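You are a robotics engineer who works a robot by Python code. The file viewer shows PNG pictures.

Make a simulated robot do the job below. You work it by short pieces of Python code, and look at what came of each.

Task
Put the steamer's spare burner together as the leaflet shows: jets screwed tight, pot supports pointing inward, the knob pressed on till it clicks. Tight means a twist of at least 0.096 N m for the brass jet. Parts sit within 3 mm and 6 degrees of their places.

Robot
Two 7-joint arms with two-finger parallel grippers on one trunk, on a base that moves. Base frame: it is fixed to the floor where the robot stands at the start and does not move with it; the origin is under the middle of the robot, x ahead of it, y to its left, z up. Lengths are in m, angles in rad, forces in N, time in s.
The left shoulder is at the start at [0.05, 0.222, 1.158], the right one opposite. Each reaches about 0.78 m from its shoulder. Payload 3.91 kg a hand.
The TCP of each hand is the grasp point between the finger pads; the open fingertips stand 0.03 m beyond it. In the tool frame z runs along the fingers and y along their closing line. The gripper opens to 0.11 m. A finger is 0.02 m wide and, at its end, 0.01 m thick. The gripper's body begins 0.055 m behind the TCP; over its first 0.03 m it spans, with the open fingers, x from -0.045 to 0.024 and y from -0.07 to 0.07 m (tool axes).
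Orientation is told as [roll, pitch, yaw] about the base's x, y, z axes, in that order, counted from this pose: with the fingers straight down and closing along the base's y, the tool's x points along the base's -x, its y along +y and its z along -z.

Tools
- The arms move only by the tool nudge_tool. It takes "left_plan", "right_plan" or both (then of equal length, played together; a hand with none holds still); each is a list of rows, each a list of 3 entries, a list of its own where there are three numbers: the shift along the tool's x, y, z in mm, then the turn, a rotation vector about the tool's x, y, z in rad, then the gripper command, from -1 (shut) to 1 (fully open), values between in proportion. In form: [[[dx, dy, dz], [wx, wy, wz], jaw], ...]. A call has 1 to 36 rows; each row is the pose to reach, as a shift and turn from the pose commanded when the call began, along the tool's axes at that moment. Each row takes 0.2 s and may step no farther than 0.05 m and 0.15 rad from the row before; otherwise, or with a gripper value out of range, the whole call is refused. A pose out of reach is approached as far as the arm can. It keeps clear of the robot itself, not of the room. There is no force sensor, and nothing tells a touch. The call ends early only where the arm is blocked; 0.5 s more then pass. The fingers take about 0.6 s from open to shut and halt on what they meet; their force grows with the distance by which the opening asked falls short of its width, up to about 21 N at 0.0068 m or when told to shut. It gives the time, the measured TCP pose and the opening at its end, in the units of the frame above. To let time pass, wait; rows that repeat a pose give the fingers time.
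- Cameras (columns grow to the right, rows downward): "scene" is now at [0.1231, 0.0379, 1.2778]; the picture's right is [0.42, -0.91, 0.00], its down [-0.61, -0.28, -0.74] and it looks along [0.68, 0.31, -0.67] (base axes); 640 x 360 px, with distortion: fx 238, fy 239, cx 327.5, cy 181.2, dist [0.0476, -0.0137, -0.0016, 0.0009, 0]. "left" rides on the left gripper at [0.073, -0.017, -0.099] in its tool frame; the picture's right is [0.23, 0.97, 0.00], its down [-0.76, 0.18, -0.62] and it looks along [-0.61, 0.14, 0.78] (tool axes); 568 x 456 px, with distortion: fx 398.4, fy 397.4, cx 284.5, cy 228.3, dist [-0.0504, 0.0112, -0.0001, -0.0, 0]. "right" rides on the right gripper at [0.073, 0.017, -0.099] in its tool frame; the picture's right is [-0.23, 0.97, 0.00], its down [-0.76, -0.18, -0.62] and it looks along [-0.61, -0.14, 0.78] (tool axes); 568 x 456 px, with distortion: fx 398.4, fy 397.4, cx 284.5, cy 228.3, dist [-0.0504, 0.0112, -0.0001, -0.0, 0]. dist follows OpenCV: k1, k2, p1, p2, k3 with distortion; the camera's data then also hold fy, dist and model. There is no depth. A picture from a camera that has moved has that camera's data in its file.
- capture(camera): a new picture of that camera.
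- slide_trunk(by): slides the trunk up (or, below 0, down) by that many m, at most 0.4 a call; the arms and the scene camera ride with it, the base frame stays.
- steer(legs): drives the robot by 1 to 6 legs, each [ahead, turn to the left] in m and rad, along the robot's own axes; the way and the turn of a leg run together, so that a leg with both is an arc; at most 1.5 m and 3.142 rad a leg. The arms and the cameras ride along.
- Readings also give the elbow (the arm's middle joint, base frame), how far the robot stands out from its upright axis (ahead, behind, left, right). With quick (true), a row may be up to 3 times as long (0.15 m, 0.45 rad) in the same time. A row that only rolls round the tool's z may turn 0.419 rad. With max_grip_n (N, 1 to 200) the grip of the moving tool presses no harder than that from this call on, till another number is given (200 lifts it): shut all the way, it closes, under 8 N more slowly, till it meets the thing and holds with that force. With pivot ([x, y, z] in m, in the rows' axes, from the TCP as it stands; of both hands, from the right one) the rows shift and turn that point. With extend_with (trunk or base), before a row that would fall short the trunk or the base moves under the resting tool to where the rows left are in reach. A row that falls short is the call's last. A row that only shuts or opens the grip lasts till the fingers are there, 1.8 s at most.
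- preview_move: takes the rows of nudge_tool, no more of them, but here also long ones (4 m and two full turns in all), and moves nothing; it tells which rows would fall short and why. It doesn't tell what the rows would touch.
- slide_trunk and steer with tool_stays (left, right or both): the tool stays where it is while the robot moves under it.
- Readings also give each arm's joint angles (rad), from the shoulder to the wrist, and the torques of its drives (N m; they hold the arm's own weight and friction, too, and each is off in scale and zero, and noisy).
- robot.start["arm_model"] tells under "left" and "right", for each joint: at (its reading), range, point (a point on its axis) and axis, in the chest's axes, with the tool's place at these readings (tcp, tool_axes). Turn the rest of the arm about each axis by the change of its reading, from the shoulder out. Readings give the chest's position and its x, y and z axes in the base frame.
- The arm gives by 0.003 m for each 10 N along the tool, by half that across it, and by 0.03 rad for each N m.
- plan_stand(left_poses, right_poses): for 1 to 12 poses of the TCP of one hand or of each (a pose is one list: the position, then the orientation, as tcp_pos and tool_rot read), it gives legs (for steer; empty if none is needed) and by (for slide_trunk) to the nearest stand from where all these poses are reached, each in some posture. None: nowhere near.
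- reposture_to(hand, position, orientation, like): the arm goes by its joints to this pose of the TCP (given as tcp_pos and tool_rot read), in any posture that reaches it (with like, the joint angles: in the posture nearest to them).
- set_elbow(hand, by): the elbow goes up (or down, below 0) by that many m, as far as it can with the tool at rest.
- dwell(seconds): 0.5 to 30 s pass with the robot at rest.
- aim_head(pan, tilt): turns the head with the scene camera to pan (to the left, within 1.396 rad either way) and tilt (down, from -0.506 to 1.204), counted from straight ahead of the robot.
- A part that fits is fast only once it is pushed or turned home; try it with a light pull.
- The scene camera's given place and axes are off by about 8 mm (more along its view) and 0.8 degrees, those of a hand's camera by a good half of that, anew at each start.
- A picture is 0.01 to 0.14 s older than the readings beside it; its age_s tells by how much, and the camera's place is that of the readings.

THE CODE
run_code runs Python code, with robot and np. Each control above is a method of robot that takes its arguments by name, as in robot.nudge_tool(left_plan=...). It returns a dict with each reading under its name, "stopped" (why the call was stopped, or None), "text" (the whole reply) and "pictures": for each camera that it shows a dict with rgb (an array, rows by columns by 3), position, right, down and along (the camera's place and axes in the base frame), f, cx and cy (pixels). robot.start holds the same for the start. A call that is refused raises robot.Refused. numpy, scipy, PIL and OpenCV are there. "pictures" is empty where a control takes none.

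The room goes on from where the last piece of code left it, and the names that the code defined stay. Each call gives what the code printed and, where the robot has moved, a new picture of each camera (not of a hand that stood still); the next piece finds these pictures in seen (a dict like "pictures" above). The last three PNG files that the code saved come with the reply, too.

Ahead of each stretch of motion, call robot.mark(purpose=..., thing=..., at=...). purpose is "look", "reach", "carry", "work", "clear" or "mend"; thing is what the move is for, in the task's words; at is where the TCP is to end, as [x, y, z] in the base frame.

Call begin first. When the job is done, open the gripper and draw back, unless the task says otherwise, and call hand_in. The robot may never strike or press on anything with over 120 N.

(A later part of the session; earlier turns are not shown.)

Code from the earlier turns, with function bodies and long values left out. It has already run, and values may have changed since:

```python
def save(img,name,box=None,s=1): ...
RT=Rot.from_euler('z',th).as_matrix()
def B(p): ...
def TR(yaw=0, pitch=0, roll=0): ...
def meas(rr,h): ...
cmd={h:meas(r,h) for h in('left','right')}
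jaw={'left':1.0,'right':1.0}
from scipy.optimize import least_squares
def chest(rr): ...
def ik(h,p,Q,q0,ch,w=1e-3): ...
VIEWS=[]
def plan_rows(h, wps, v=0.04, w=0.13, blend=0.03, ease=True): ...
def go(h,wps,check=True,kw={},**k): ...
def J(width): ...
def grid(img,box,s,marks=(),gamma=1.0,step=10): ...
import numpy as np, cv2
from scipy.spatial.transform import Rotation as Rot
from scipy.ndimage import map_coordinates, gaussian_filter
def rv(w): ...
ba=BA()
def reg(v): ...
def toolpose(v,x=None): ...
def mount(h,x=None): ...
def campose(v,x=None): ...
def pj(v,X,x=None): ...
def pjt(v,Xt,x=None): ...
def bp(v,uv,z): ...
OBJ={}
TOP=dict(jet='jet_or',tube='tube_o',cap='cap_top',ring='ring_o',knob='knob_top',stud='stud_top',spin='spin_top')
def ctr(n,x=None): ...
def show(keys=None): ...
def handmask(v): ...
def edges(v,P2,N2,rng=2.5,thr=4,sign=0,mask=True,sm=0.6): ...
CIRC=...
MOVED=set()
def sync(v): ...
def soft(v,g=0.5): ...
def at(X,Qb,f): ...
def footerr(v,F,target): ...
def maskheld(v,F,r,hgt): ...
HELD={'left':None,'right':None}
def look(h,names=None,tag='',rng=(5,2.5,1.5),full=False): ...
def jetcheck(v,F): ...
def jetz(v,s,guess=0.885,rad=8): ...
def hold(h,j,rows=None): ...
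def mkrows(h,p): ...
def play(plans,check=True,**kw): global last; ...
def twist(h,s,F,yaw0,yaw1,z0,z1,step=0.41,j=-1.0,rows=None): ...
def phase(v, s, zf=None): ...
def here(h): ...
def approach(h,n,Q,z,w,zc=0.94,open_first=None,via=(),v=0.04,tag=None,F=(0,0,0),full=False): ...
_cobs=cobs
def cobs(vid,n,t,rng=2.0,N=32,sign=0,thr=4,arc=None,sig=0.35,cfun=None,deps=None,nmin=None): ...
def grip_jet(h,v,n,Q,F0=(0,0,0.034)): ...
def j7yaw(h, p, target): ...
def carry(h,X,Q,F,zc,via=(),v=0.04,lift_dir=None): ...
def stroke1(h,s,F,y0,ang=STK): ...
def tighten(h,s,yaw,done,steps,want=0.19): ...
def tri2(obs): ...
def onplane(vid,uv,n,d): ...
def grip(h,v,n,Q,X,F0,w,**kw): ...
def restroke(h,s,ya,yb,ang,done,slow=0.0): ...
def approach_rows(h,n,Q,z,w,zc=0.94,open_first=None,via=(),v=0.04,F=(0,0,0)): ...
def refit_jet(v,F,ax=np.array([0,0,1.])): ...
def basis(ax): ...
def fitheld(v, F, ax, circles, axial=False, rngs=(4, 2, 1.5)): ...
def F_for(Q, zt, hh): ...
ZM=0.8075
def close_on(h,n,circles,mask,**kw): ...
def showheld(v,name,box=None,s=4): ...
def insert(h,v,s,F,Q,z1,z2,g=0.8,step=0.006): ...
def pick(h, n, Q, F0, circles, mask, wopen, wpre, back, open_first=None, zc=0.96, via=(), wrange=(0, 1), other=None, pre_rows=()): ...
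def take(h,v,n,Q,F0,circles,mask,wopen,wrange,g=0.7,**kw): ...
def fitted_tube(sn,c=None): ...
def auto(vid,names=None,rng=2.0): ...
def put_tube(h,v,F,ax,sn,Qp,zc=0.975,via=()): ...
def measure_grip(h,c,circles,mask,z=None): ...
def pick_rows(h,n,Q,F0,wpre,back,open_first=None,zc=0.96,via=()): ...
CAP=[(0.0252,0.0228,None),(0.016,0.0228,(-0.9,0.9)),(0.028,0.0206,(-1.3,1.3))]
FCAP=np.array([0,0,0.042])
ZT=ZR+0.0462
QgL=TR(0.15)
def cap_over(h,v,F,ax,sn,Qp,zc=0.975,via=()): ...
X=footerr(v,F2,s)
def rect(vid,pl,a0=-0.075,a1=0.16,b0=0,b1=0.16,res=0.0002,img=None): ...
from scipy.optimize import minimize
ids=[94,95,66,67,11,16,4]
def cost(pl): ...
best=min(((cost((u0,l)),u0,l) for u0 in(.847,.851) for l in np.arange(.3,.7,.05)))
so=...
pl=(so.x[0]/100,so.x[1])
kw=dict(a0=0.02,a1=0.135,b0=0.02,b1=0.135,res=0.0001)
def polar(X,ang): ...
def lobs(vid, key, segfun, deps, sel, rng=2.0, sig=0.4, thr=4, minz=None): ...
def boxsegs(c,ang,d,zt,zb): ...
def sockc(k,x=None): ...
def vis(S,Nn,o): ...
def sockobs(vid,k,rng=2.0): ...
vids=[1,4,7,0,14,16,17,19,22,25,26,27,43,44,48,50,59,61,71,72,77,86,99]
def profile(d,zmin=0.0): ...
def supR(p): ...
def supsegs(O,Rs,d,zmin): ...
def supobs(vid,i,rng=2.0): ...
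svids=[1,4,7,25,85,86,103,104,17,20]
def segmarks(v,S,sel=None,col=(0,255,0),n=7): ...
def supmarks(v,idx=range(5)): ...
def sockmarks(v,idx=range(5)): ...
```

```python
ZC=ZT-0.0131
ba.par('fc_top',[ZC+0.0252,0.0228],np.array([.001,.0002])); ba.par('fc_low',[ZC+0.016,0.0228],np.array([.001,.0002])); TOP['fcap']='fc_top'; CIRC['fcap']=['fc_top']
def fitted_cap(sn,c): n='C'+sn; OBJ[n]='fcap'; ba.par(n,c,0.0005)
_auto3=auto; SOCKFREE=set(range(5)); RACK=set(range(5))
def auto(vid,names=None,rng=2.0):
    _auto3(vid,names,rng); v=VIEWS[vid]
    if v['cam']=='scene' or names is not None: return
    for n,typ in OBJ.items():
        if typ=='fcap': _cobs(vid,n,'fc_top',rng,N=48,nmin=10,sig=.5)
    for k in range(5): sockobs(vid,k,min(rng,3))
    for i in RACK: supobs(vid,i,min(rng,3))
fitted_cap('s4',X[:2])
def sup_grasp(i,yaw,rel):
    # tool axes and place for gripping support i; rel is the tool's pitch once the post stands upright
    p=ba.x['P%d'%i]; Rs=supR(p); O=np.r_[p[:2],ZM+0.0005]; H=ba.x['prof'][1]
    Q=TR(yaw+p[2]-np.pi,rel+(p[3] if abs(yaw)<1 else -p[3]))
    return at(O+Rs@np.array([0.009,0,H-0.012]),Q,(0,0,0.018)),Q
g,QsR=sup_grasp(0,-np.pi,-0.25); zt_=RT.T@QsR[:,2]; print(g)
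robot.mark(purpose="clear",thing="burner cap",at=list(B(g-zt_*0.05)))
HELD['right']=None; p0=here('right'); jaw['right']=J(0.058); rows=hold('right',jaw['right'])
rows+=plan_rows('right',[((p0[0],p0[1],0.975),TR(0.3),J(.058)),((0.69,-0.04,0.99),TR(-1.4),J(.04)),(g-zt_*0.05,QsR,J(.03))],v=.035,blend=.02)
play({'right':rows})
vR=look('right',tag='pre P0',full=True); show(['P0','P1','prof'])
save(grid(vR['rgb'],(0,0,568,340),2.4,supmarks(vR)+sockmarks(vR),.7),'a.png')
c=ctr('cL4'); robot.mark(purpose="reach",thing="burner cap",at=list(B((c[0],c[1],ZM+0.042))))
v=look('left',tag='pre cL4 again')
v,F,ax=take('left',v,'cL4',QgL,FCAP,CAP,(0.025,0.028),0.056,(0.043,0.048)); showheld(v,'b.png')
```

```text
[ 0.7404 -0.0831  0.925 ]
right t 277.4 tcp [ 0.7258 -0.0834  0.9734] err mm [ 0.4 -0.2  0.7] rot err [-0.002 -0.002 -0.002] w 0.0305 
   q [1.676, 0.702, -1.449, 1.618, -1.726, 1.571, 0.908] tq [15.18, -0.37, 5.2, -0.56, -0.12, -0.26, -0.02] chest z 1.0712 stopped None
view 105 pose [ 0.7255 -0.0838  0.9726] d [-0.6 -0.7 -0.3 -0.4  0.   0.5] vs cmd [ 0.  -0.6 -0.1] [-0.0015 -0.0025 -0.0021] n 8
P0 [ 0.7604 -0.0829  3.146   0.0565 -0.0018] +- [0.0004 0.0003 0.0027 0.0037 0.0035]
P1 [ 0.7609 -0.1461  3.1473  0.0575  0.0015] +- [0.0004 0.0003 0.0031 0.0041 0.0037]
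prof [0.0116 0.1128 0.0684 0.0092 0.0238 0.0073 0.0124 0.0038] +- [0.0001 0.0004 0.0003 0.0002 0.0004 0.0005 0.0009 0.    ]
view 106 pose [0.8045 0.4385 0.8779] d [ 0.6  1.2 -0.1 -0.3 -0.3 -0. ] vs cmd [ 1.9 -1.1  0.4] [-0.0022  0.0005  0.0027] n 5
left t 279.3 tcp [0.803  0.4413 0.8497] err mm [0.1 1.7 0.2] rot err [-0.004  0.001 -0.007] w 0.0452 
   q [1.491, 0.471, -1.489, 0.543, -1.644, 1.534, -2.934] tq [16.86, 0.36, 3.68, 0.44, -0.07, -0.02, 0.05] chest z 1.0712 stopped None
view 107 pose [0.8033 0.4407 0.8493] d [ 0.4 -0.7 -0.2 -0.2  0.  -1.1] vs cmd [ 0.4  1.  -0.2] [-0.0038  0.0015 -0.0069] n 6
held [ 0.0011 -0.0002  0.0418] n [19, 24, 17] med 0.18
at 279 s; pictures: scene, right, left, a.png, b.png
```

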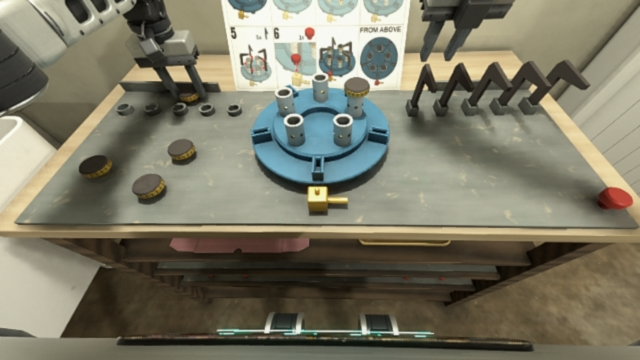

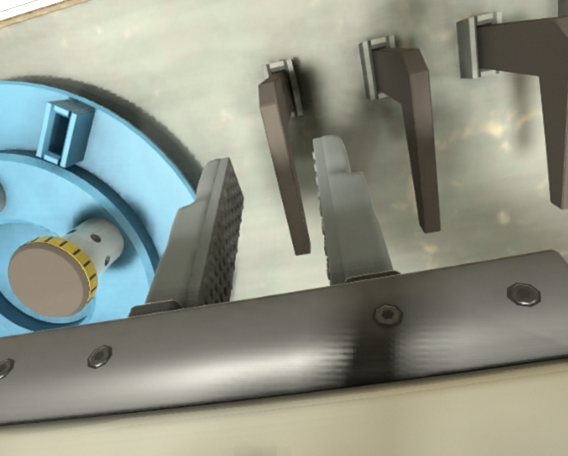

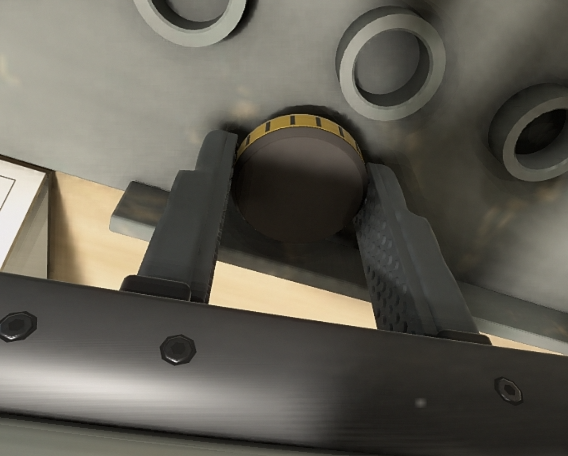

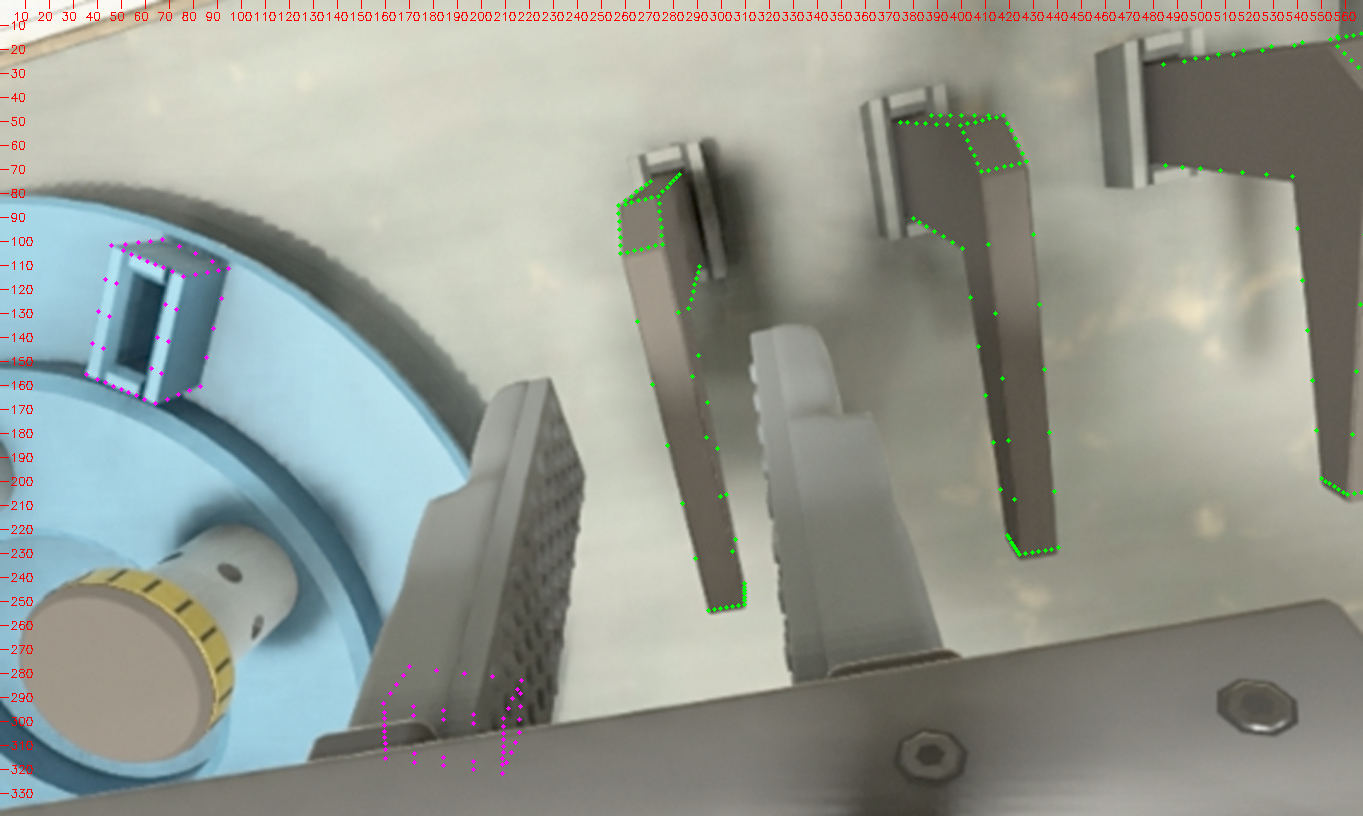

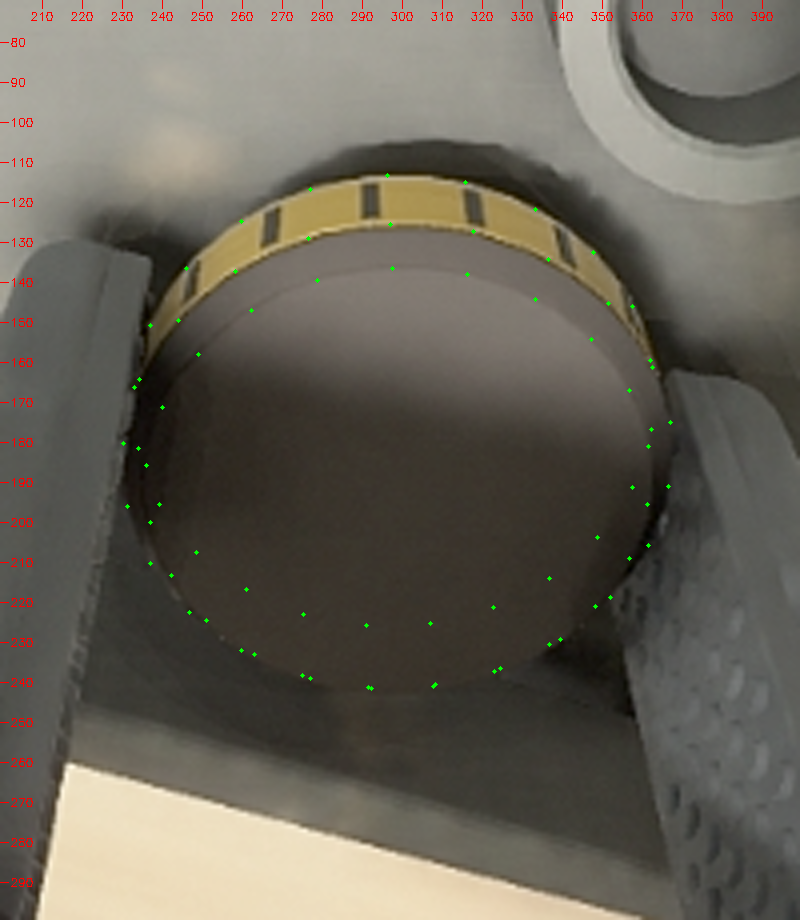

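```python
def cap_in(h,v,F,ax,sn,Qp):
    n='T'+sn; s=ctr(n).copy(); MOVED.add(n)
    insert(h,v,s,F,Qp,ZT+0.002,ZC-0.003)
    v=look(h,tag='cap on '+sn); F2=fitheld(v,F,ax,CAP); X=footerr(v,F2,s); print('>>> below tube top',round(ZT-X[2],4),'off stud',np.round((X[:2]-ctr(sn))*1000,1))
    assert abs(X[2]-ZC)<0.0013
    fitted_cap(sn,X[:2]); return v
Qp=TR(0.05); n='Ts0'; s=ctr(n).copy(); soft(v)
robot.mark(purpose="carry",thing="burner cap",at=list(B(at((s[0],s[1],ZC),Qp,F))))
p0=here('left'); tgt=at((s[0],s[1],ZT+0.008),Qp,F)
go('left',[((p0[0]-0.004,p0[1],0.90),QgL,-1),((0.775,0.33,0.975),TR(0.1),-1),((tgt[0],tgt[1],0.975),Qp,-1),(tgt,Qp,-1)],v=[0.03,0.04,0.04,0.012],blend=0.025)
v=look('left',tag='cap over s0',full=True); F=fitheld(v,F,ax,CAP); X=footerr(v,F,ctr(n)); print('tube off stud',np.round((ctr(n)-ctr('s0'))*1000,2),ba.sd[n])
assert np.linalg.norm(X[:2]-ctr(n))<0.005 and X[2]>ZT+0.003
v=cap_in('left',v,F,ax,'s0',Qp)
```

```text
left t 282.3 tcp [0.7428 0.1232 0.9568] err mm [0.2 0.3 0.9] rot err [0.003 0.001 0.003] w 0.0452 
   q [1.662, 0.066, -1.45, 0.913, -1.578, 1.73, -2.244] tq [16.44, 1.21, 5.46, 0.21, -0.12, -0.05, 0.08] chest z 1.0712 stopped None
view 108 pose [0.7424 0.1235 0.9564] d [-0.9  0.2 -0.5  0.4 -0.3 -0.5] vs cmd [-0.2  0.5  0.5] [0.0039 0.0002 0.0031] n 10
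held [ 0.0011 -0.0001  0.0418] n [31, 19, 15] med 0.31
foot [0.7413 0.1235 0.9146] off mm [-0.26  0.71] tilt [-0.0002  0.0039]
tube off stud [-0.04  0.9 ] [0.0001 0.0001]
left t 283.6 tcp [0.7416 0.1226 0.9348] err mm [-1.  -0.3  3. ] rot err [-0.004 -0.001 -0.005] w 0.0452 
   q [1.623, 0.08, -1.463, 0.942, -1.593, 1.689, -2.239] tq [12.05, 0.52, 3.86, -0.11, 0.04, 0.0, 0.04] chest z 1.0726 stopped None
view 109 pose [0.7417 0.1233 0.9352] d [-0.4  0.4  0.6  0.3 -0.6  0.7] vs cmd [-1.   0.3  3.4] [-0.0026 -0.002  -0.0036] n 8
held [ 0.001  -0.0001  0.0418] n [32, 21, 13] med 0.35
foot [0.7407 0.123  0.8934] off mm [-0.84  0.28] tilt [ 0.002  -0.0026]
>>> below tube top 0.0127 off stud [-0.9  1.2]
at 284 s; pictures: scene, left
```

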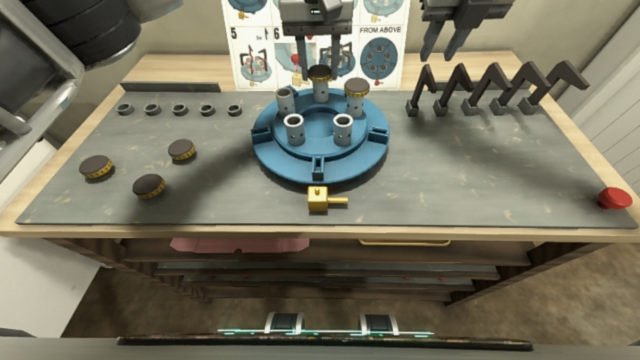

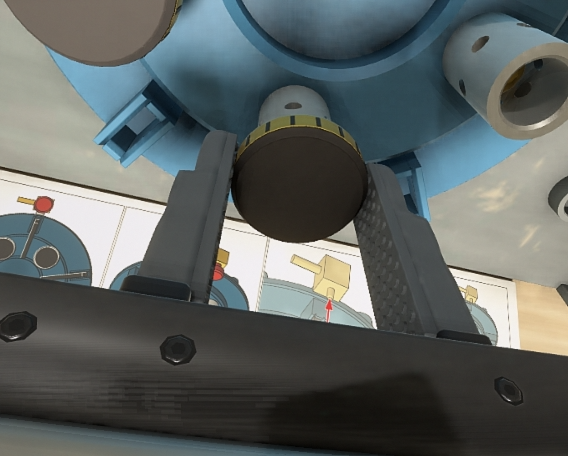

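```python
def do_cap(n,sn,yg,yp,via):
    Qg=TR(yg); c=ctr(n); robot.mark(purpose="reach",thing="burner cap",at=list(B((c[0],c[1],ZM+0.042))))
    play({'left':pick_rows('left',n,Qg,FCAP,0.062,0.028,open_first=0.057,zc=0.972,via=via)})
    v=look('left',tag='pre '+n,full=True)
    v,F,ax=take('left',v,n,Qg,FCAP,CAP,(0.025,0.028),0.057,(0.043,0.048))
    assert abs(F[0])<0.004
    v,F=cap_over('left',v,F,ax,sn,TR(yp))
    return cap_in('left',v,F,ax,sn,TR(yp))
def pick_rows(h,n,Q,F0,wpre,back,open_first=None,zc=0.96,via=()):
    c=ctr(n).copy(); g=at((c[0],c[1],ZM),Q,F0); zt_=RT.T@Q[:,2]; rows=[]; HELD[h]=None; p0=here(h)
    if open_first is not None: jaw[h]=J(open_first); rows+=hold(h,jaw[h])
    wps=[]
    if p0[2]<zc-0.005: wps.append((p0-RT.T@cmd[h][1][:,2]*(zc-p0[2]),cmd[h][1],jaw[h]))
    wps+=list(via)+[(g-zt_*(back+0.035),Q,J(wpre)),(g-zt_*back,Q,J(wpre))]
    return rows+plan_rows(h,wps,v=[.035]+[.04]*(len(wps)-2)+[.022],blend=0.02)
v=do_cap('cL3','s1',0.3,0.3,[((0.69,0.26,0.972),TR(0.2),J(0.06))])
```

```text
left t 286.8 tcp [0.6222 0.3936 0.8754] err mm [ 0.3  1.5 -2.1] rot err [-0.006 -0.003 -0.004] w 0.0611 
   q [1.466, 1.082, -1.463, 1.84, -1.613, 1.593, -2.098] tq [10.61, 1.35, 7.04, 0.61, -0.07, -0.08, 0.08] chest z 1.0721 stopped None
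view 110 pose [0.622  0.3934 0.8753] d [ 0.2  0.3  0.3  0.1 -0.1  0.1] vs cmd [ 0.1  1.3 -2.2] [-0.0052 -0.0025 -0.0029] n 2
left t 288.4 tcp [0.6209 0.3897 0.8486] err mm [-1.  -2.4 -0.9] rot err [ 0.006 -0.    -0.003] w 0.0451 
   q [1.415, 1.07, -1.485, 1.836, -1.66, 1.545, -2.084] tq [10.48, 1.85, 6.96, 0.48, -0.09, -0.11, 0.08] chest z 1.0721 stopped None
view 111 pose [0.6218 0.3906 0.8491] d [-0.4  0.4  0.3  0.1  0.1 -0.1] vs cmd [-0.1 -1.5 -0.4] [ 0.0062  0.0007 -0.0015] n 1
held [-0.0008 -0.0001  0.0416] n [28, 24, 18] med 0.27
left t 291.2 tcp [0.6916 0.1898 0.9544] err mm [ 0.1  1.5 -1.3] rot err [-0.002  0.002  0.   ] w 0.0451 
   q [1.644, 0.396, -1.443, 1.401, -1.529, 1.735, -1.838] tq [14.97, 0.86, 7.2, 0.17, -0.07, -0.08, 0.08] chest z 1.0729 stopped None
view 112 pose [0.6913 0.1897 0.9545] d [-0.3 -0.2 -0.4  0.5  0.  -1. ] vs cmd [-0.2  1.4 -1.2] [-0.0015  0.0013 -0.0013] n 10
held [-0.0008 -0.0001  0.0416] n [27, 21, 18] med 0.29
foot [0.692  0.1898 0.9129] off mm [-0.26  1.45] tilt [-0.0013 -0.0015]
tube off stud [-0.86 -0.05] [0.0001 0.0001]
left t 292.5 tcp [0.6913 0.1886 0.9345] err mm [-0.2  0.4  2.9] rot err [0. 0. 0.] w 0.0451 
   q [1.611, 0.396, -1.461, 1.41, -1.553, 1.7, -1.831] tq [13.5, -0.62, 5.54, -0.05, -0.05, -0.17, 0.06] chest z 1.0731 stopped None
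view 113 pose [0.6914 0.1875 0.9347] d [-0.2 -0.6 -0.5  0.1 -0.  -0.1] vs cmd [-0.1 -0.7  3.1] [-0.0001  0.0015 -0.0008] n 9
held [-0.0008 -0.      0.0416] n [28, 20, 17] med 0.54
foot [0.6921 0.1877 0.8931] off mm [-0.14 -0.67] tilt [-0.0015 -0.0001]
>>> below tube top 0.013 off stud [-1.  -0.7]
at 293 s; pictures: scene, left
```

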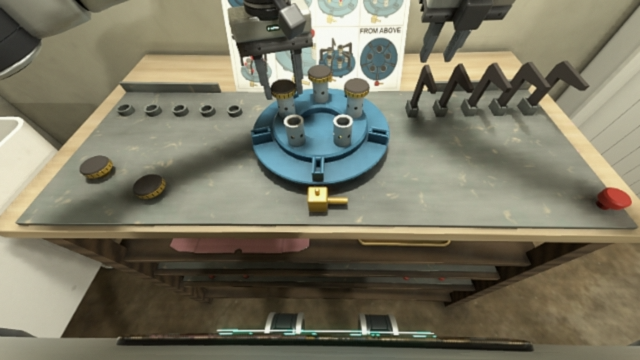

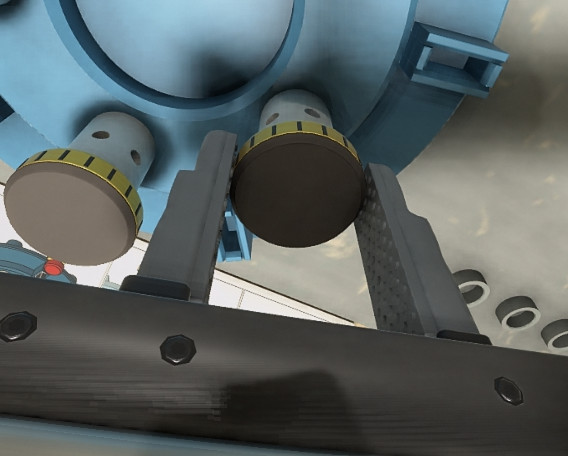

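```python
v=do_cap('cL2','s3',0.3,0.2,[((0.64,0.28,0.972),TR(0.3),J(0.06))])
v=do_cap('cL1','s2',0.4,0.3,[((0.60,0.28,0.972),TR(0.3),J(0.06))])
```

```text
left t 295.5 tcp [0.5344 0.4135 0.8776] err mm [-0.9 -2.2  0.1] rot err [ 0.002 -0.    -0.002] w 0.0616 
   q [1.412, 1.36, -1.419, 2.176, -1.602, 1.59, -2.033] tq [7.41, 2.05, 6.34, 0.46, -0.03, -0.06, 0.11] chest z 1.0729 stopped None
view 114 pose [0.5347 0.4145 0.8772] d [-0.2  0.6  0.2  0.1  0.   0. ] vs cmd [-0.6 -1.1 -0.3] [ 0.0039  0.0015 -0.0011] n 1
left t 297.4 tcp [0.5353 0.4155 0.8492] err mm [-0.  -0.1 -0.3] rot err [-0.004  0.002  0.006] w 0.0452 
   q [1.349, 1.361, -1.452, 2.162, -1.66, 1.513, -2.04] tq [7.16, 2.34, 6.12, 0.53, -0.01, -0.02, 0.06] chest z 1.0729 stopped None
view 115 pose [0.5353 0.416  0.85  ] d [0. 0. 0. 0. 0. 0.] vs cmd [0.  0.4 0.5] [-0.0036  0.0022  0.0057] n 0
held [ 0.0004 -0.0001  0.0425] n [32, 22, 16] med 0.19
left t 300.9 tcp [0.6125 0.0791 0.9574] err mm [-2.8 -0.9  0.8] rot err [-0.004 -0.003  0.001] w 0.0452 
   q [1.656, 0.176, -1.443, 1.545, -1.491, 1.71, -1.566] tq [13.9, 1.17, 7.26, -0.11, -0.02, -0.08, 0.07] chest z 1.0777 stopped None
view 116 pose [0.6123 0.0791 0.9577] d [-0.9 -0.5  0.1 -0.3  0.4  0.4] vs cmd [-3.  -0.9  1.1] [-0.0037 -0.002   0.0025] n 10
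held [ 0.0003 -0.0001  0.0425] n [32, 21, 16] med 0.34
foot [0.6121 0.0788 0.9152] off mm [-2.84 -0.99] tilt [ 0.002  -0.0036]
tube off stud [-0.01 -0.67] [0.0005 0.0005]
left t 302.2 tcp [0.6155 0.0794 0.9349] err mm [ 0.2 -0.6  2.4] rot err [ 0.003 -0.003  0.001] w 0.0452 
   q [1.621, 0.178, -1.473, 1.543, -1.525, 1.681, -1.578] tq [10.52, 0.59, 4.87, -0.19, -0.28, -0.2, 0.08] chest z 1.0778 stopped None
view 117 pose [0.6161 0.0802 0.9361] d [ 0.2  0.2  0.8  0.  -0.4  0.2] vs cmd [0.8 0.2 3.6] [ 0.003  -0.0018  0.0018] n 8
held [ 0.0003 -0.0001  0.0425] n [32, 21, 12] med 0.27
foot [0.6159 0.0801 0.8936] off mm [0.91 0.29] tilt [0.0018 0.003 ]
>>> below tube top 0.0125 off stud [ 0.9 -0.4]
left t 306.3 tcp [0.5803 0.5315 0.8788] err mm [2.4 0.7 1.3] rot err [ 0.001 -0.002 -0.003] w 0.0619 
   q [1.414, 1.422, -1.412, 1.785, -1.593, 1.58, -2.391] tq [7.41, 2.5, 6.72, 0.33, -0.08, -0.12, -0.01] chest z 1.0737 stopped None
view 118 pose [0.5809 0.5316 0.8791] d [ 0.5  0.1  0.3  0.  -0.1  0. ] vs cmd [2.9 0.8 1.6] [ 0.0004 -0.0005 -0.0031] n 1
left t 308.2 tcp [0.5783 0.5312 0.8492] err mm [ 0.4  0.4 -0.3] rot err [ 0.001 -0.002 -0.003] w 0.0454 
   q [1.353, 1.422, -1.442, 1.784, -1.62, 1.494, -2.389] tq [7.85, 2.18, 7.07, 0.25, -0.04, -0.05, 0.08] chest z 1.0737 stopped None
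view 119 pose [0.5791 0.5318 0.8496] d [0. 0. 0. 0. 0. 0.] vs cmd [1.2 1.  0.1] [ 0.0009 -0.0003 -0.0032] n 0
held [ 0.0018 -0.0001  0.0421] n [31, 24, 19] med 0.26
left t 311.9 tcp [0.616  0.1622 0.9542] err mm [-0.9 -0.9 -2. ] rot err [0.004 0.003 0.005] w 0.0454 
   q [1.648, 0.431, -1.431, 1.714, -1.473, 1.737, -1.548] tq [13.88, 0.04, 7.24, -0.59, -0.03, -0.04, 0.06] chest z 1.0732 stopped None
view 120 pose [0.616  0.1628 0.9548] d [-0.2  0.2 -0.4  0.4  0.4 -0.9] vs cmd [-0.9 -0.4 -1.4] [0.0049 0.0039 0.0055] n 9
held [ 0.0018 -0.0001  0.0421] n [28, 23, 16] med 0.23
foot [0.6141 0.1623 0.9127] off mm [-1.03 -0.13] tilt [-0.0039  0.0049]
tube off stud [ 0.34 -0.35] [0.0001 0.0001]
left t 313.0 tcp [0.6187 0.1619 0.9357] err mm [ 1.9 -1.2  3.6] rot err [-0.005 -0.001 -0.001] w 0.0454 
   q [1.611, 0.442, -1.45, 1.728, -1.513, 1.696, -1.56] tq [11.44, 0.16, 5.54, -0.43, -0.47, -0.44, 0.1] chest z 1.0733 stopped None
view 121 pose [0.6178 0.1628 0.9355] d [-1.6 -0.4 -0.4  0.4 -0.3 -1.5] vs cmd [ 1.  -0.2  3.4] [-0.0036 -0.0012 -0.0021] n 5
held [ 0.0018 -0.      0.0421] n [30, 23, 18] med 0.28
foot [0.6162 0.1621 0.8934] off mm [ 1.01 -0.34] tilt [ 0.0012 -0.0036]
>>> below tube top 0.0127 off stud [ 1.3 -0.7]
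at 313 s; pictures: scene, left
```

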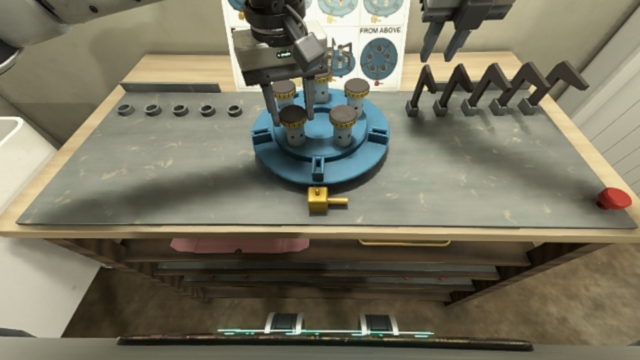

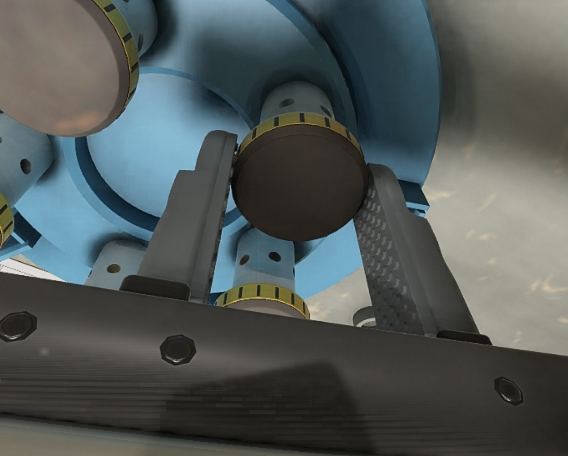

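```python
HELD['left']=None; p0=here('left'); robot.mark(purpose="clear",thing="burner cap",at=list(B((0.54,0.50,0.975))))
jaw['left']=J(0.057); rows=hold('left',jaw['left'])
rows+=plan_rows('left',[((p0[0],p0[1],0.972),cmd['left'][1],J(.057)),((0.54,0.50,0.975),TR(0.0),1.0)],v=[.035,.04],blend=.015)
play({'left':rows})
robot.mark(purpose="reach",thing="pot support",at=list(B(sup_grasp(0,-np.pi,-0.25)[0])))
last=robot.slide_trunk(by=0.08,tool_stays='right'); print(last['text'])
cmd['left']=meas(last,'left')
vR=look('right',tag='pre P0 b',full=True); show(['P0','prof'])
```

```text
left t 316.1 tcp [0.5412 0.4964 0.9764] err mm [ 1.2 -3.6  1.4] rot err [-0.007 -0.005 -0.005] w 0.1095 
   q [1.585, 1.461, -1.264, 1.958, -1.44, 1.859, -2.635] tq [6.78, -0.31, 6.36, -0.29, -0.12, 0.06, 0.11] chest z 1.0736 stopped None
time: 317.9
left_tcp_pos: [0.335, 0.6543, 1.0563]
left_tool_rot: [-0.005, -0.004, 0.35]
left_gripper_width: 0.1095
left_joint angles: [1.628, 1.463, -1.314, 1.963, -1.438, 1.854, -2.63]
left_joint torques: [7.21, -0.7, 6.95, -0.86, 0.06, 0.07, 0.09]
left_elbow: [0.0622, 0.679, 1.1658]
right_tcp_pos: [0.7093, 0.1741, 0.9727]
right_tool_rot: [0.001, 0.306, -2.778]
right_gripper_width: 0.0305
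right_joint angles: [1.534, 0.724, -1.52, 1.656, -1.845, 1.419, 0.948]
right_joint torques: [15.13, 0.88, 5.6, 0.56, -0.06, -0.21, -0.03]
right_elbow: [0.5557, -0.1174, 1.1473]
trunk travel left (down, up): [-0.396, 0.087]
robot x, y, heading: [0.1485, 0.1568, 0.362]
stands out: [0.593, 0.293, 0.577, 0.468]
chest position: [0.1473, 0.1591, 1.1542]
chest axes: [[0.9352, 0.3542, 0.0], [-0.3542, 0.9352, 0.0], [0.0, 0.0, 1.0]]
head pan, tilt: [0.002, 0.951]
view 122 pose [ 0.7253 -0.0842  0.9722] d [-0.2 -0.3 -0.5 -0.5  0.3 -0.4] vs cmd [-0.2 -0.9 -0.5] [-0.0018 -0.0027 -0.0001] n 8
P0 [ 0.7607 -0.0831  3.1466  0.0585 -0.0001] +- [0.0003 0.0003 0.0021 0.0033 0.003 ]
prof [0.0116 0.113  0.0685 0.0091 0.0241 0.0083 0.0118 0.0038] +- [0.0001 0.0004 0.0003 0.0002 0.0004 0.0002 0.0007 0.    ]
at 318 s; pictures: scene, left
```

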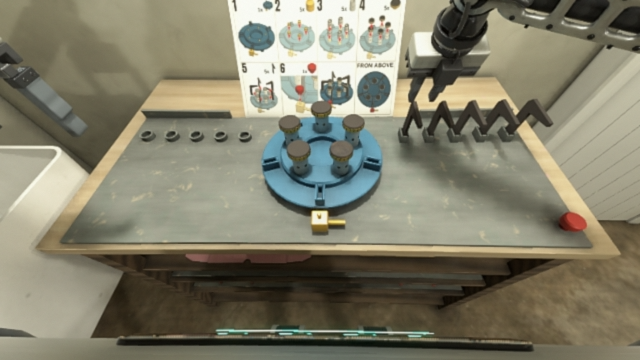

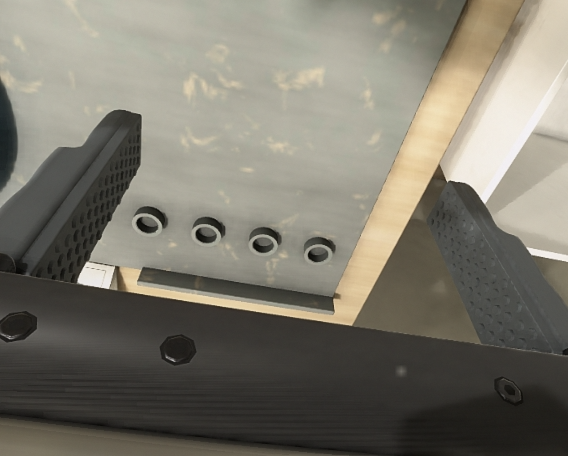

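```python
def fitsup(v,F,Rh,zmin,sig=(.0007,.0004,.0005,.003,.006,.003),rngs=(3,2,1.5)):
    old=v.get('mask'); v['mask']=handmask(v); a,b=mount(v['cam']); d=np.zeros(6); sig=np.array(sig)
    G=F+Rh@np.array([0.009,0,0.1])
    def pose(d): Rd=rv(d[3:]); return G+d[:3]+Rd@(F-G),Rd@Rh
    for g in rngs:
        S,Nn=supsegs(*pose(d),ba.x['prof'],zmin); I=[];T=[]
        for i in vis(S,Nn,a):
            P=pjt(v,S[i]); L=np.linalg.norm(P[1]-P[0])
            if L<7: continue
            n=int(np.clip(L/4,2,12)); I+=[i]*n; T+=list(np.linspace(max(3/L,.08),1-max(3/L,.08),n))
        I=np.array(I);T=np.array(T); X=lambda S,T:S[I,0]+(S[I,1]-S[I,0])*T[:,None]
        P2=pjt(v,X(S,T)); T2=pjt(v,X(S,T+1e-3))-P2; N2=np.c_[T2[:,1],-T2[:,0]]; N2/=np.linalg.norm(N2,axis=1)[:,None]
        E,i=edges(v,P2,N2,g,3,0); I=I[i];T=T[i];N2=N2[i]
        def res(u):
            r=np.sum((pjt(v,X(supsegs(*pose(u*sig),ba.x['prof'],zmin)[0],T))-E)*N2,1)
            return np.r_[np.sign(r)*0.5*np.sqrt(np.log1p((r/0.5)**2))/0.6,u]
        so=least_squares(res,d/sig); d=so.x*sig
    F2,R2=pose(d); S,Nn=supsegs(F2,R2,ba.x['prof'],zmin)
    v['held_pts']=np.vstack([pjt(v,S[i,0]+(S[i,1]-S[i,0])*np.linspace(0,1,6)[:,None]) for i in vis(S,Nn,a)])
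    if old is not None: v['mask']=old
    print('support in hand: change',np.round(d*1000,1),'n',len(I),'foot',F2,'foot moved',np.round((F2-F)*1000,1)); return F2,R2
def masksup(v,F,Rh):
    V=profile(ba.x['prof']); m=handmask(v).astype(np.uint8)
    for idx in([0,1,2,5,6],[2,3,4,5]):
        X=np.array([F+Rh@np.array([V[i,0],y,V[i,1]]) for i in idx for y in(-.005,.005)]); cv2.fillConvexPoly(m,cv2.convexHull(pjt(v,X).astype(np.int32)),1)
    v['mask']=m>0
_maskheld=maskheld
def maskheld(v,*a): return masksup(v,a[0],a[1]) if len(a)==2 else _maskheld(v,*a)
def take_sup(v,i,yaw,rel):
    h='right'; g,Q=sup_grasp(i,yaw,rel); soft(v,0.7)
    rows=plan_rows(h,[(g,Q,J(0.020))],v=0.018); rows+=hold(h,-1,rows); play({h:rows},max_grip_n=200)
    assert 0.005<last['right_gripper_width']<0.009
    p=ba.x['P%d'%i]; O=np.r_[p[:2],ZM+0.0005]; Rs=supR(p); RACK.discard(i); Qt=RT.T@Q
    HELD[h]=(Qt.T@(O-g),Qt.T@Rs); v=look(h,tag='grip P%d'%i); pa,Qa=toolpose(v)
    F=Qa.T@(O-pa); Rh=Qa.T@Rs
    # the pads lay the plate into the tool's x-z plane
    sy=np.sign(Rh[1,1]); zz=Rh[:,2]*[1,0,1]; zz/=np.linalg.norm(zz); yy=np.array([0,sy,0.]); Rh=np.stack([np.cross(yy,zz),yy,zz],1); F[1]=0
    F,Rh=fitsup(v,F,Rh,0.03); HELD[h]=(F,Rh); return v,F,Rh
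def sup_place(k,F,Rh,z):
    c,a=sockc(k); Qt=rv(np.array([0,0,a+np.pi]))@Rh.T; return np.r_[c,z]-Qt@F,RT@Qt
def superr(v,F,Rh,k):
    p,Q=toolpose(v); c,a=sockc(k); X=p+Q@F; Ra=rv(np.array([0,0,a+np.pi])); e=Ra.T@(X-np.r_[c,0]); w=Rot.from_matrix(Ra.T@Q@Rh).as_rotvec()
    print('>>> foot: inward, sideways mm',np.round(e[:2]*1000,2),'z',round(e[2],4),'turn (side, lean in, heading)',np.round(w,4)); return e
v,F,Rh=take_sup(vR,0,-np.pi,-0.25); showheld(v,'a.png',(200,40,380,300),4.4)
for z in(0.935,0.87,0.842):
    p,Q=sup_place(0,F,Rh,z); q,e=ik('right',B(p),Q,np.array(last['right_joint angles']),chest(last)); print(p,np.round(q,2),round(e,4))
```

```text
right t 319.6 tcp [ 0.7415 -0.0845  0.9259] err mm [ 1.2 -1.4  0.4] rot err [ 0.003 -0.004  0.001] w 0.008 
   q [1.45, 0.689, -1.55, 1.574, -1.911, 1.319, 0.923] tq [14.48, 2.12, 4.99, 0.6, -0.27, 0.26, -0.04] chest z 1.1541 stopped None
view 123 pose [ 0.7409 -0.0844  0.9258] d [-0.2 -0.8  0.1  0.1  0.6  1. ] vs cmd [ 0.6 -1.2  0.4] [ 0.0025 -0.0028  0.002 ] n 5
support in hand: change [0.  0.1 0.1 1.2 3.7 0.2] n 29 foot [-0.0169 -0.0001  0.1184] foot moved [ 0.4 -0.1  0.1]
[0.7549 0.1827 1.0539] [ 1.67 -0.13 -1.4   0.8  -1.69  1.52  0.31] 0.0
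[0.7549 0.1827 0.9889] [ 1.56 -0.11 -1.46  0.86 -1.74  1.41  0.35] 0.0
[0.7549 0.1827 0.9609] [ 1.51 -0.1  -1.48  0.87 -1.76  1.37  0.35] 0.0
at 320 s; pictures: scene, right, a.png
```

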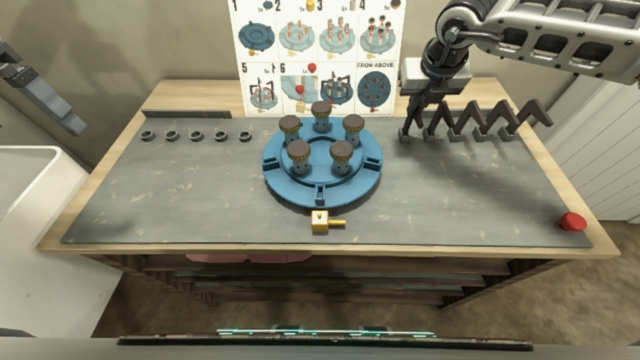

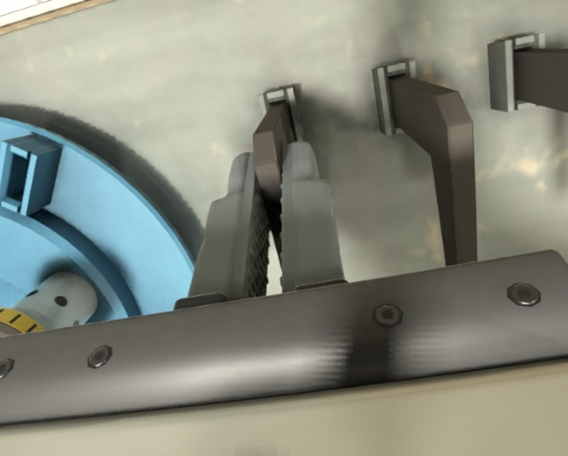

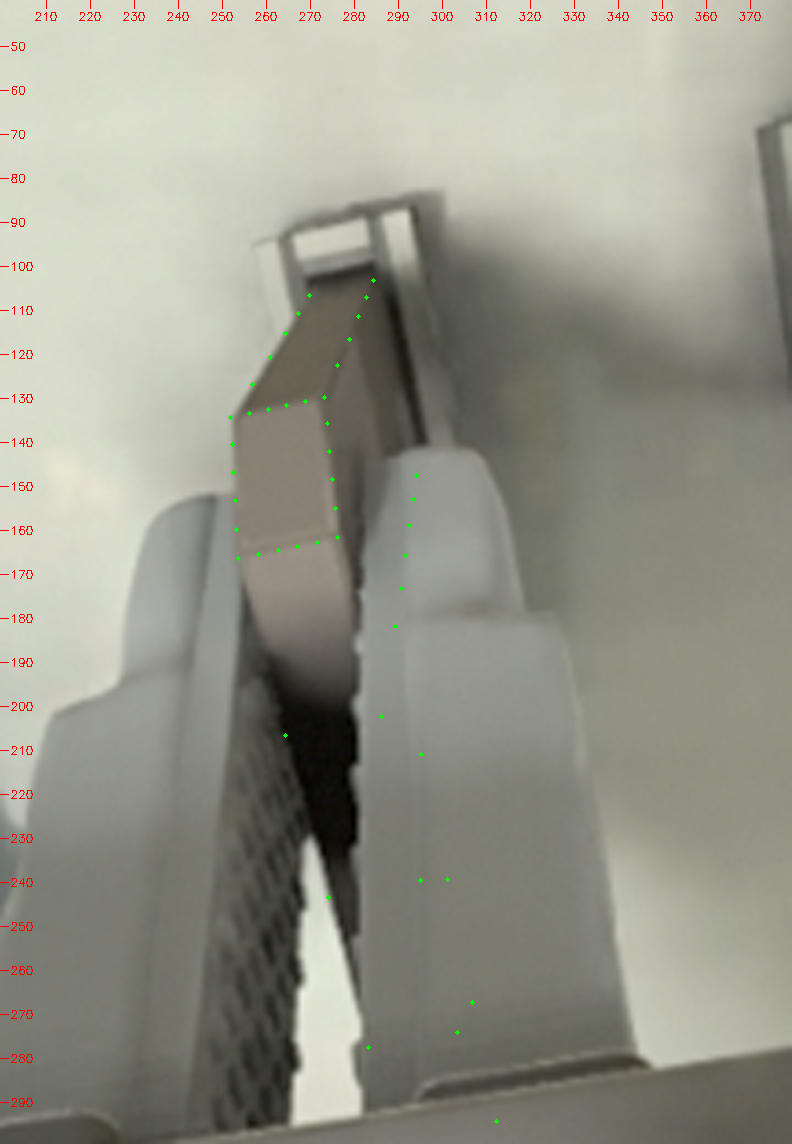

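```python
def sup_pose(F,Rh,uv,z,head,lean=0.0):
    Qt=rv(np.array([0,0,head]))@rv(np.array([0,lean,0]))@Rh.T; return np.r_[uv,z]-Qt@F,RT@Qt,-1.0
def carry_sup(v,i,k,F,Rh,vias,zc,head):
    h='right'; soft(v,0.7); p=ba.x['P%d'%i]; up=supR(p)[:,2]; c,a=sockc(k)
    robot.mark(purpose="carry",thing="pot support",at=list(B(sup_place(k,F,Rh,0.842)[0])))
    wps=[sup_pose(F,Rh,p[:2]+up[:2]*0.05,ZM+0.05,p[2],p[3])]+[sup_pose(F,Rh,uv,z,hd) for uv,z,hd in vias]
    wps+=[sup_pose(F,Rh,c,zc,a+np.pi),sup_pose(F,Rh,c,0.872,a+np.pi)]
    go(h,wps,v=[0.018]+[0.04]*(len(wps)-2)+[0.015],blend=0.02)
    v=look(h,tag='support over %d'%k,full=True); F,Rh=fitsup(v,F,Rh,0.0); HELD[h]=(F,Rh); superr(v,F,Rh,k); showheld(v,'a.png',(200,40,380,300),4.4)
    return v,F,Rh
v,F,Rh=carry_sup(v,0,0,F,Rh,[((0.765,0.04),0.938,np.pi+0.25)],0.936,None)
save(grid(v['rgb'],(0,0,568,340),2.4,sockmarks(v),.7),'b.png')
```

```text
right t 322.9 tcp [0.7539 0.1827 0.9909] err mm [-1.1  0.1  0. ] rot err [0.    0.    0.002] w 0.0078 
   q [1.574, -0.106, -1.48, 0.866, -1.714, 1.407, 0.347] tq [18.49, 0.79, 4.39, 0.63, -0.04, -0.48, 0.02] chest z 1.1541 stopped None
view 124 pose [0.754  0.1841 0.991 ] d [-0.1  0.3  0.5  0.1 -0.1  0.2] vs cmd [-0.9  1.4  0.2] [-0.0004 -0.0012  0.0025] n 10
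support in hand: change [-0.1 -0.  -0.  -1.2  1.3  0.3] n 42 foot [-0.0169  0.      0.1183] foot moved [ 0.   0.1 -0. ]
>>> foot: inward, sideways mm [-0.16 -1.51] z 0.8722 turn (side, lean in, heading) [0.0021 0.002  0.0019]
at 323 s; pictures: scene, right, a.png, b.png
```

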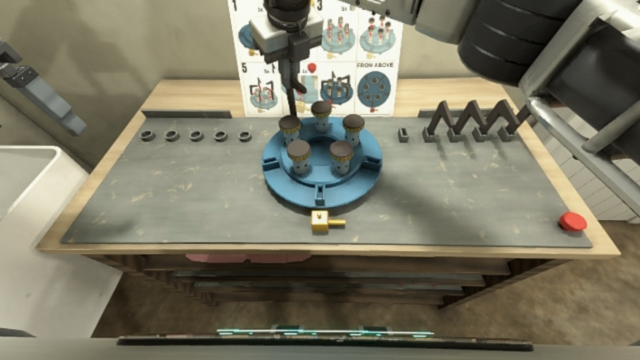

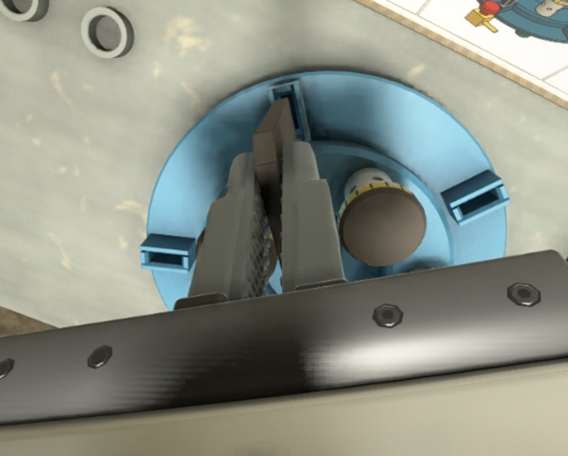

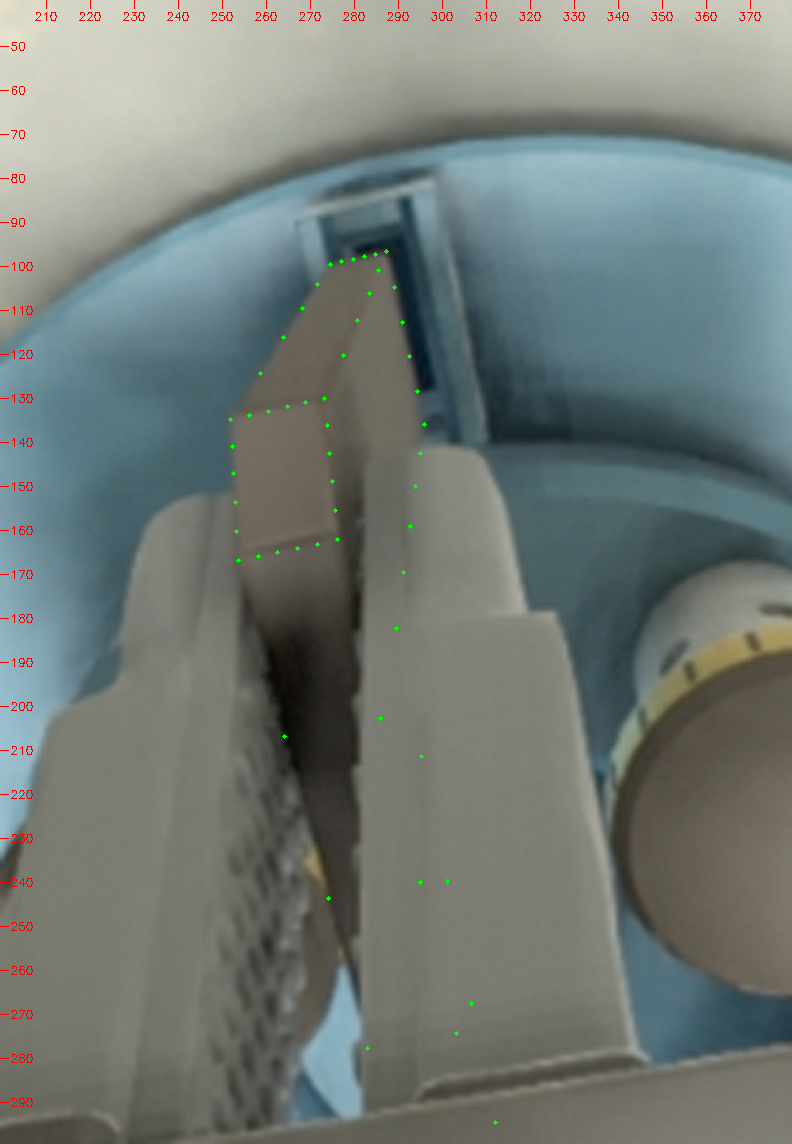

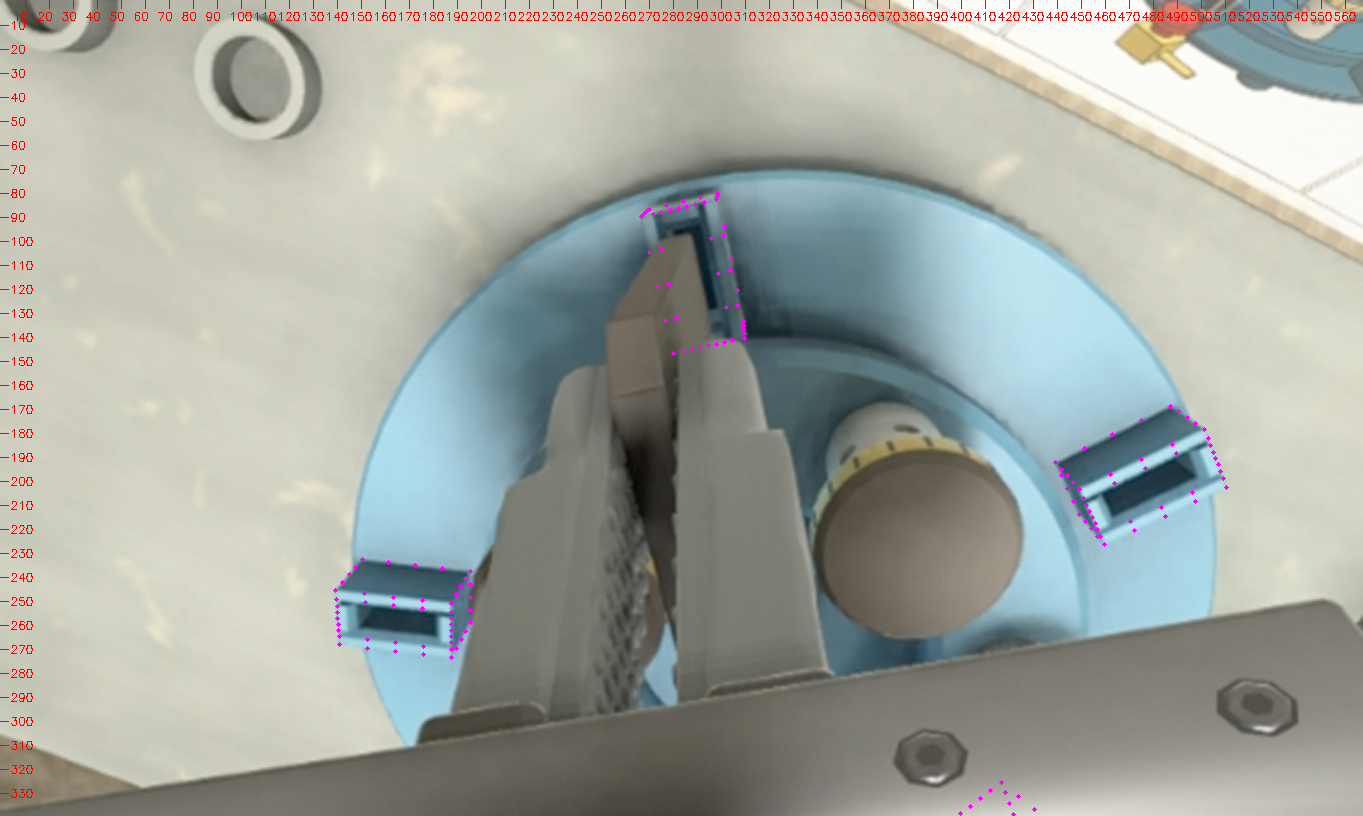

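```python
def insert_sup(v,k,F,Rh,g=0.75,zend=0.8392):
    h='right'; soft(v,g); c,a=sockc(k)
    go(h,[sup_pose(F,Rh,c,0.8665,a+np.pi),sup_pose(F,Rh,c,zend,a+np.pi)],v=[0.004,0.006],blend=0.001,ease=False)
    v=look(h,tag='support in %d'%k); F2,R2=fitsup(v,F,Rh,0.025); e=superr(v,F2,R2,k); showheld(v,'a.png',(200,40,380,300),4.4); return v,F2,R2,e
v,F2,R2,e=insert_sup(v,0,F,Rh)
```

```text
right t 324.4 tcp [0.7556 0.1815 0.9605] err mm [ 0.5 -1.2  2.4] rot err [0.002 0.001 0.003] w 0.0078 
   q [1.522, -0.105, -1.506, 0.86, -1.737, 1.358, 0.346] tq [15.72, 0.41, 3.48, 0.69, 0.15, -0.25, 0.04] chest z 1.1542 stopped None
view 125 pose [0.7549 0.1826 0.9605] d [-0.4  0.2  0.4 -0.1 -0.2 -0.6] vs cmd [-0.2 -0.1  2.4] [0.0007 0.0008 0.0009] n 8
support in hand: change [ 0.   0.   0.  -0.8 -0.2  0.2] n 27 foot [-0.0169  0.0001  0.1184] foot moved [0.  0.1 0. ]
>>> foot: inward, sideways mm [ 0.26 -0.11] z 0.8416 turn (side, lean in, heading) [-0.0003 -0.0004  0.0005]
at 324 s; pictures: scene, right, a.png
```

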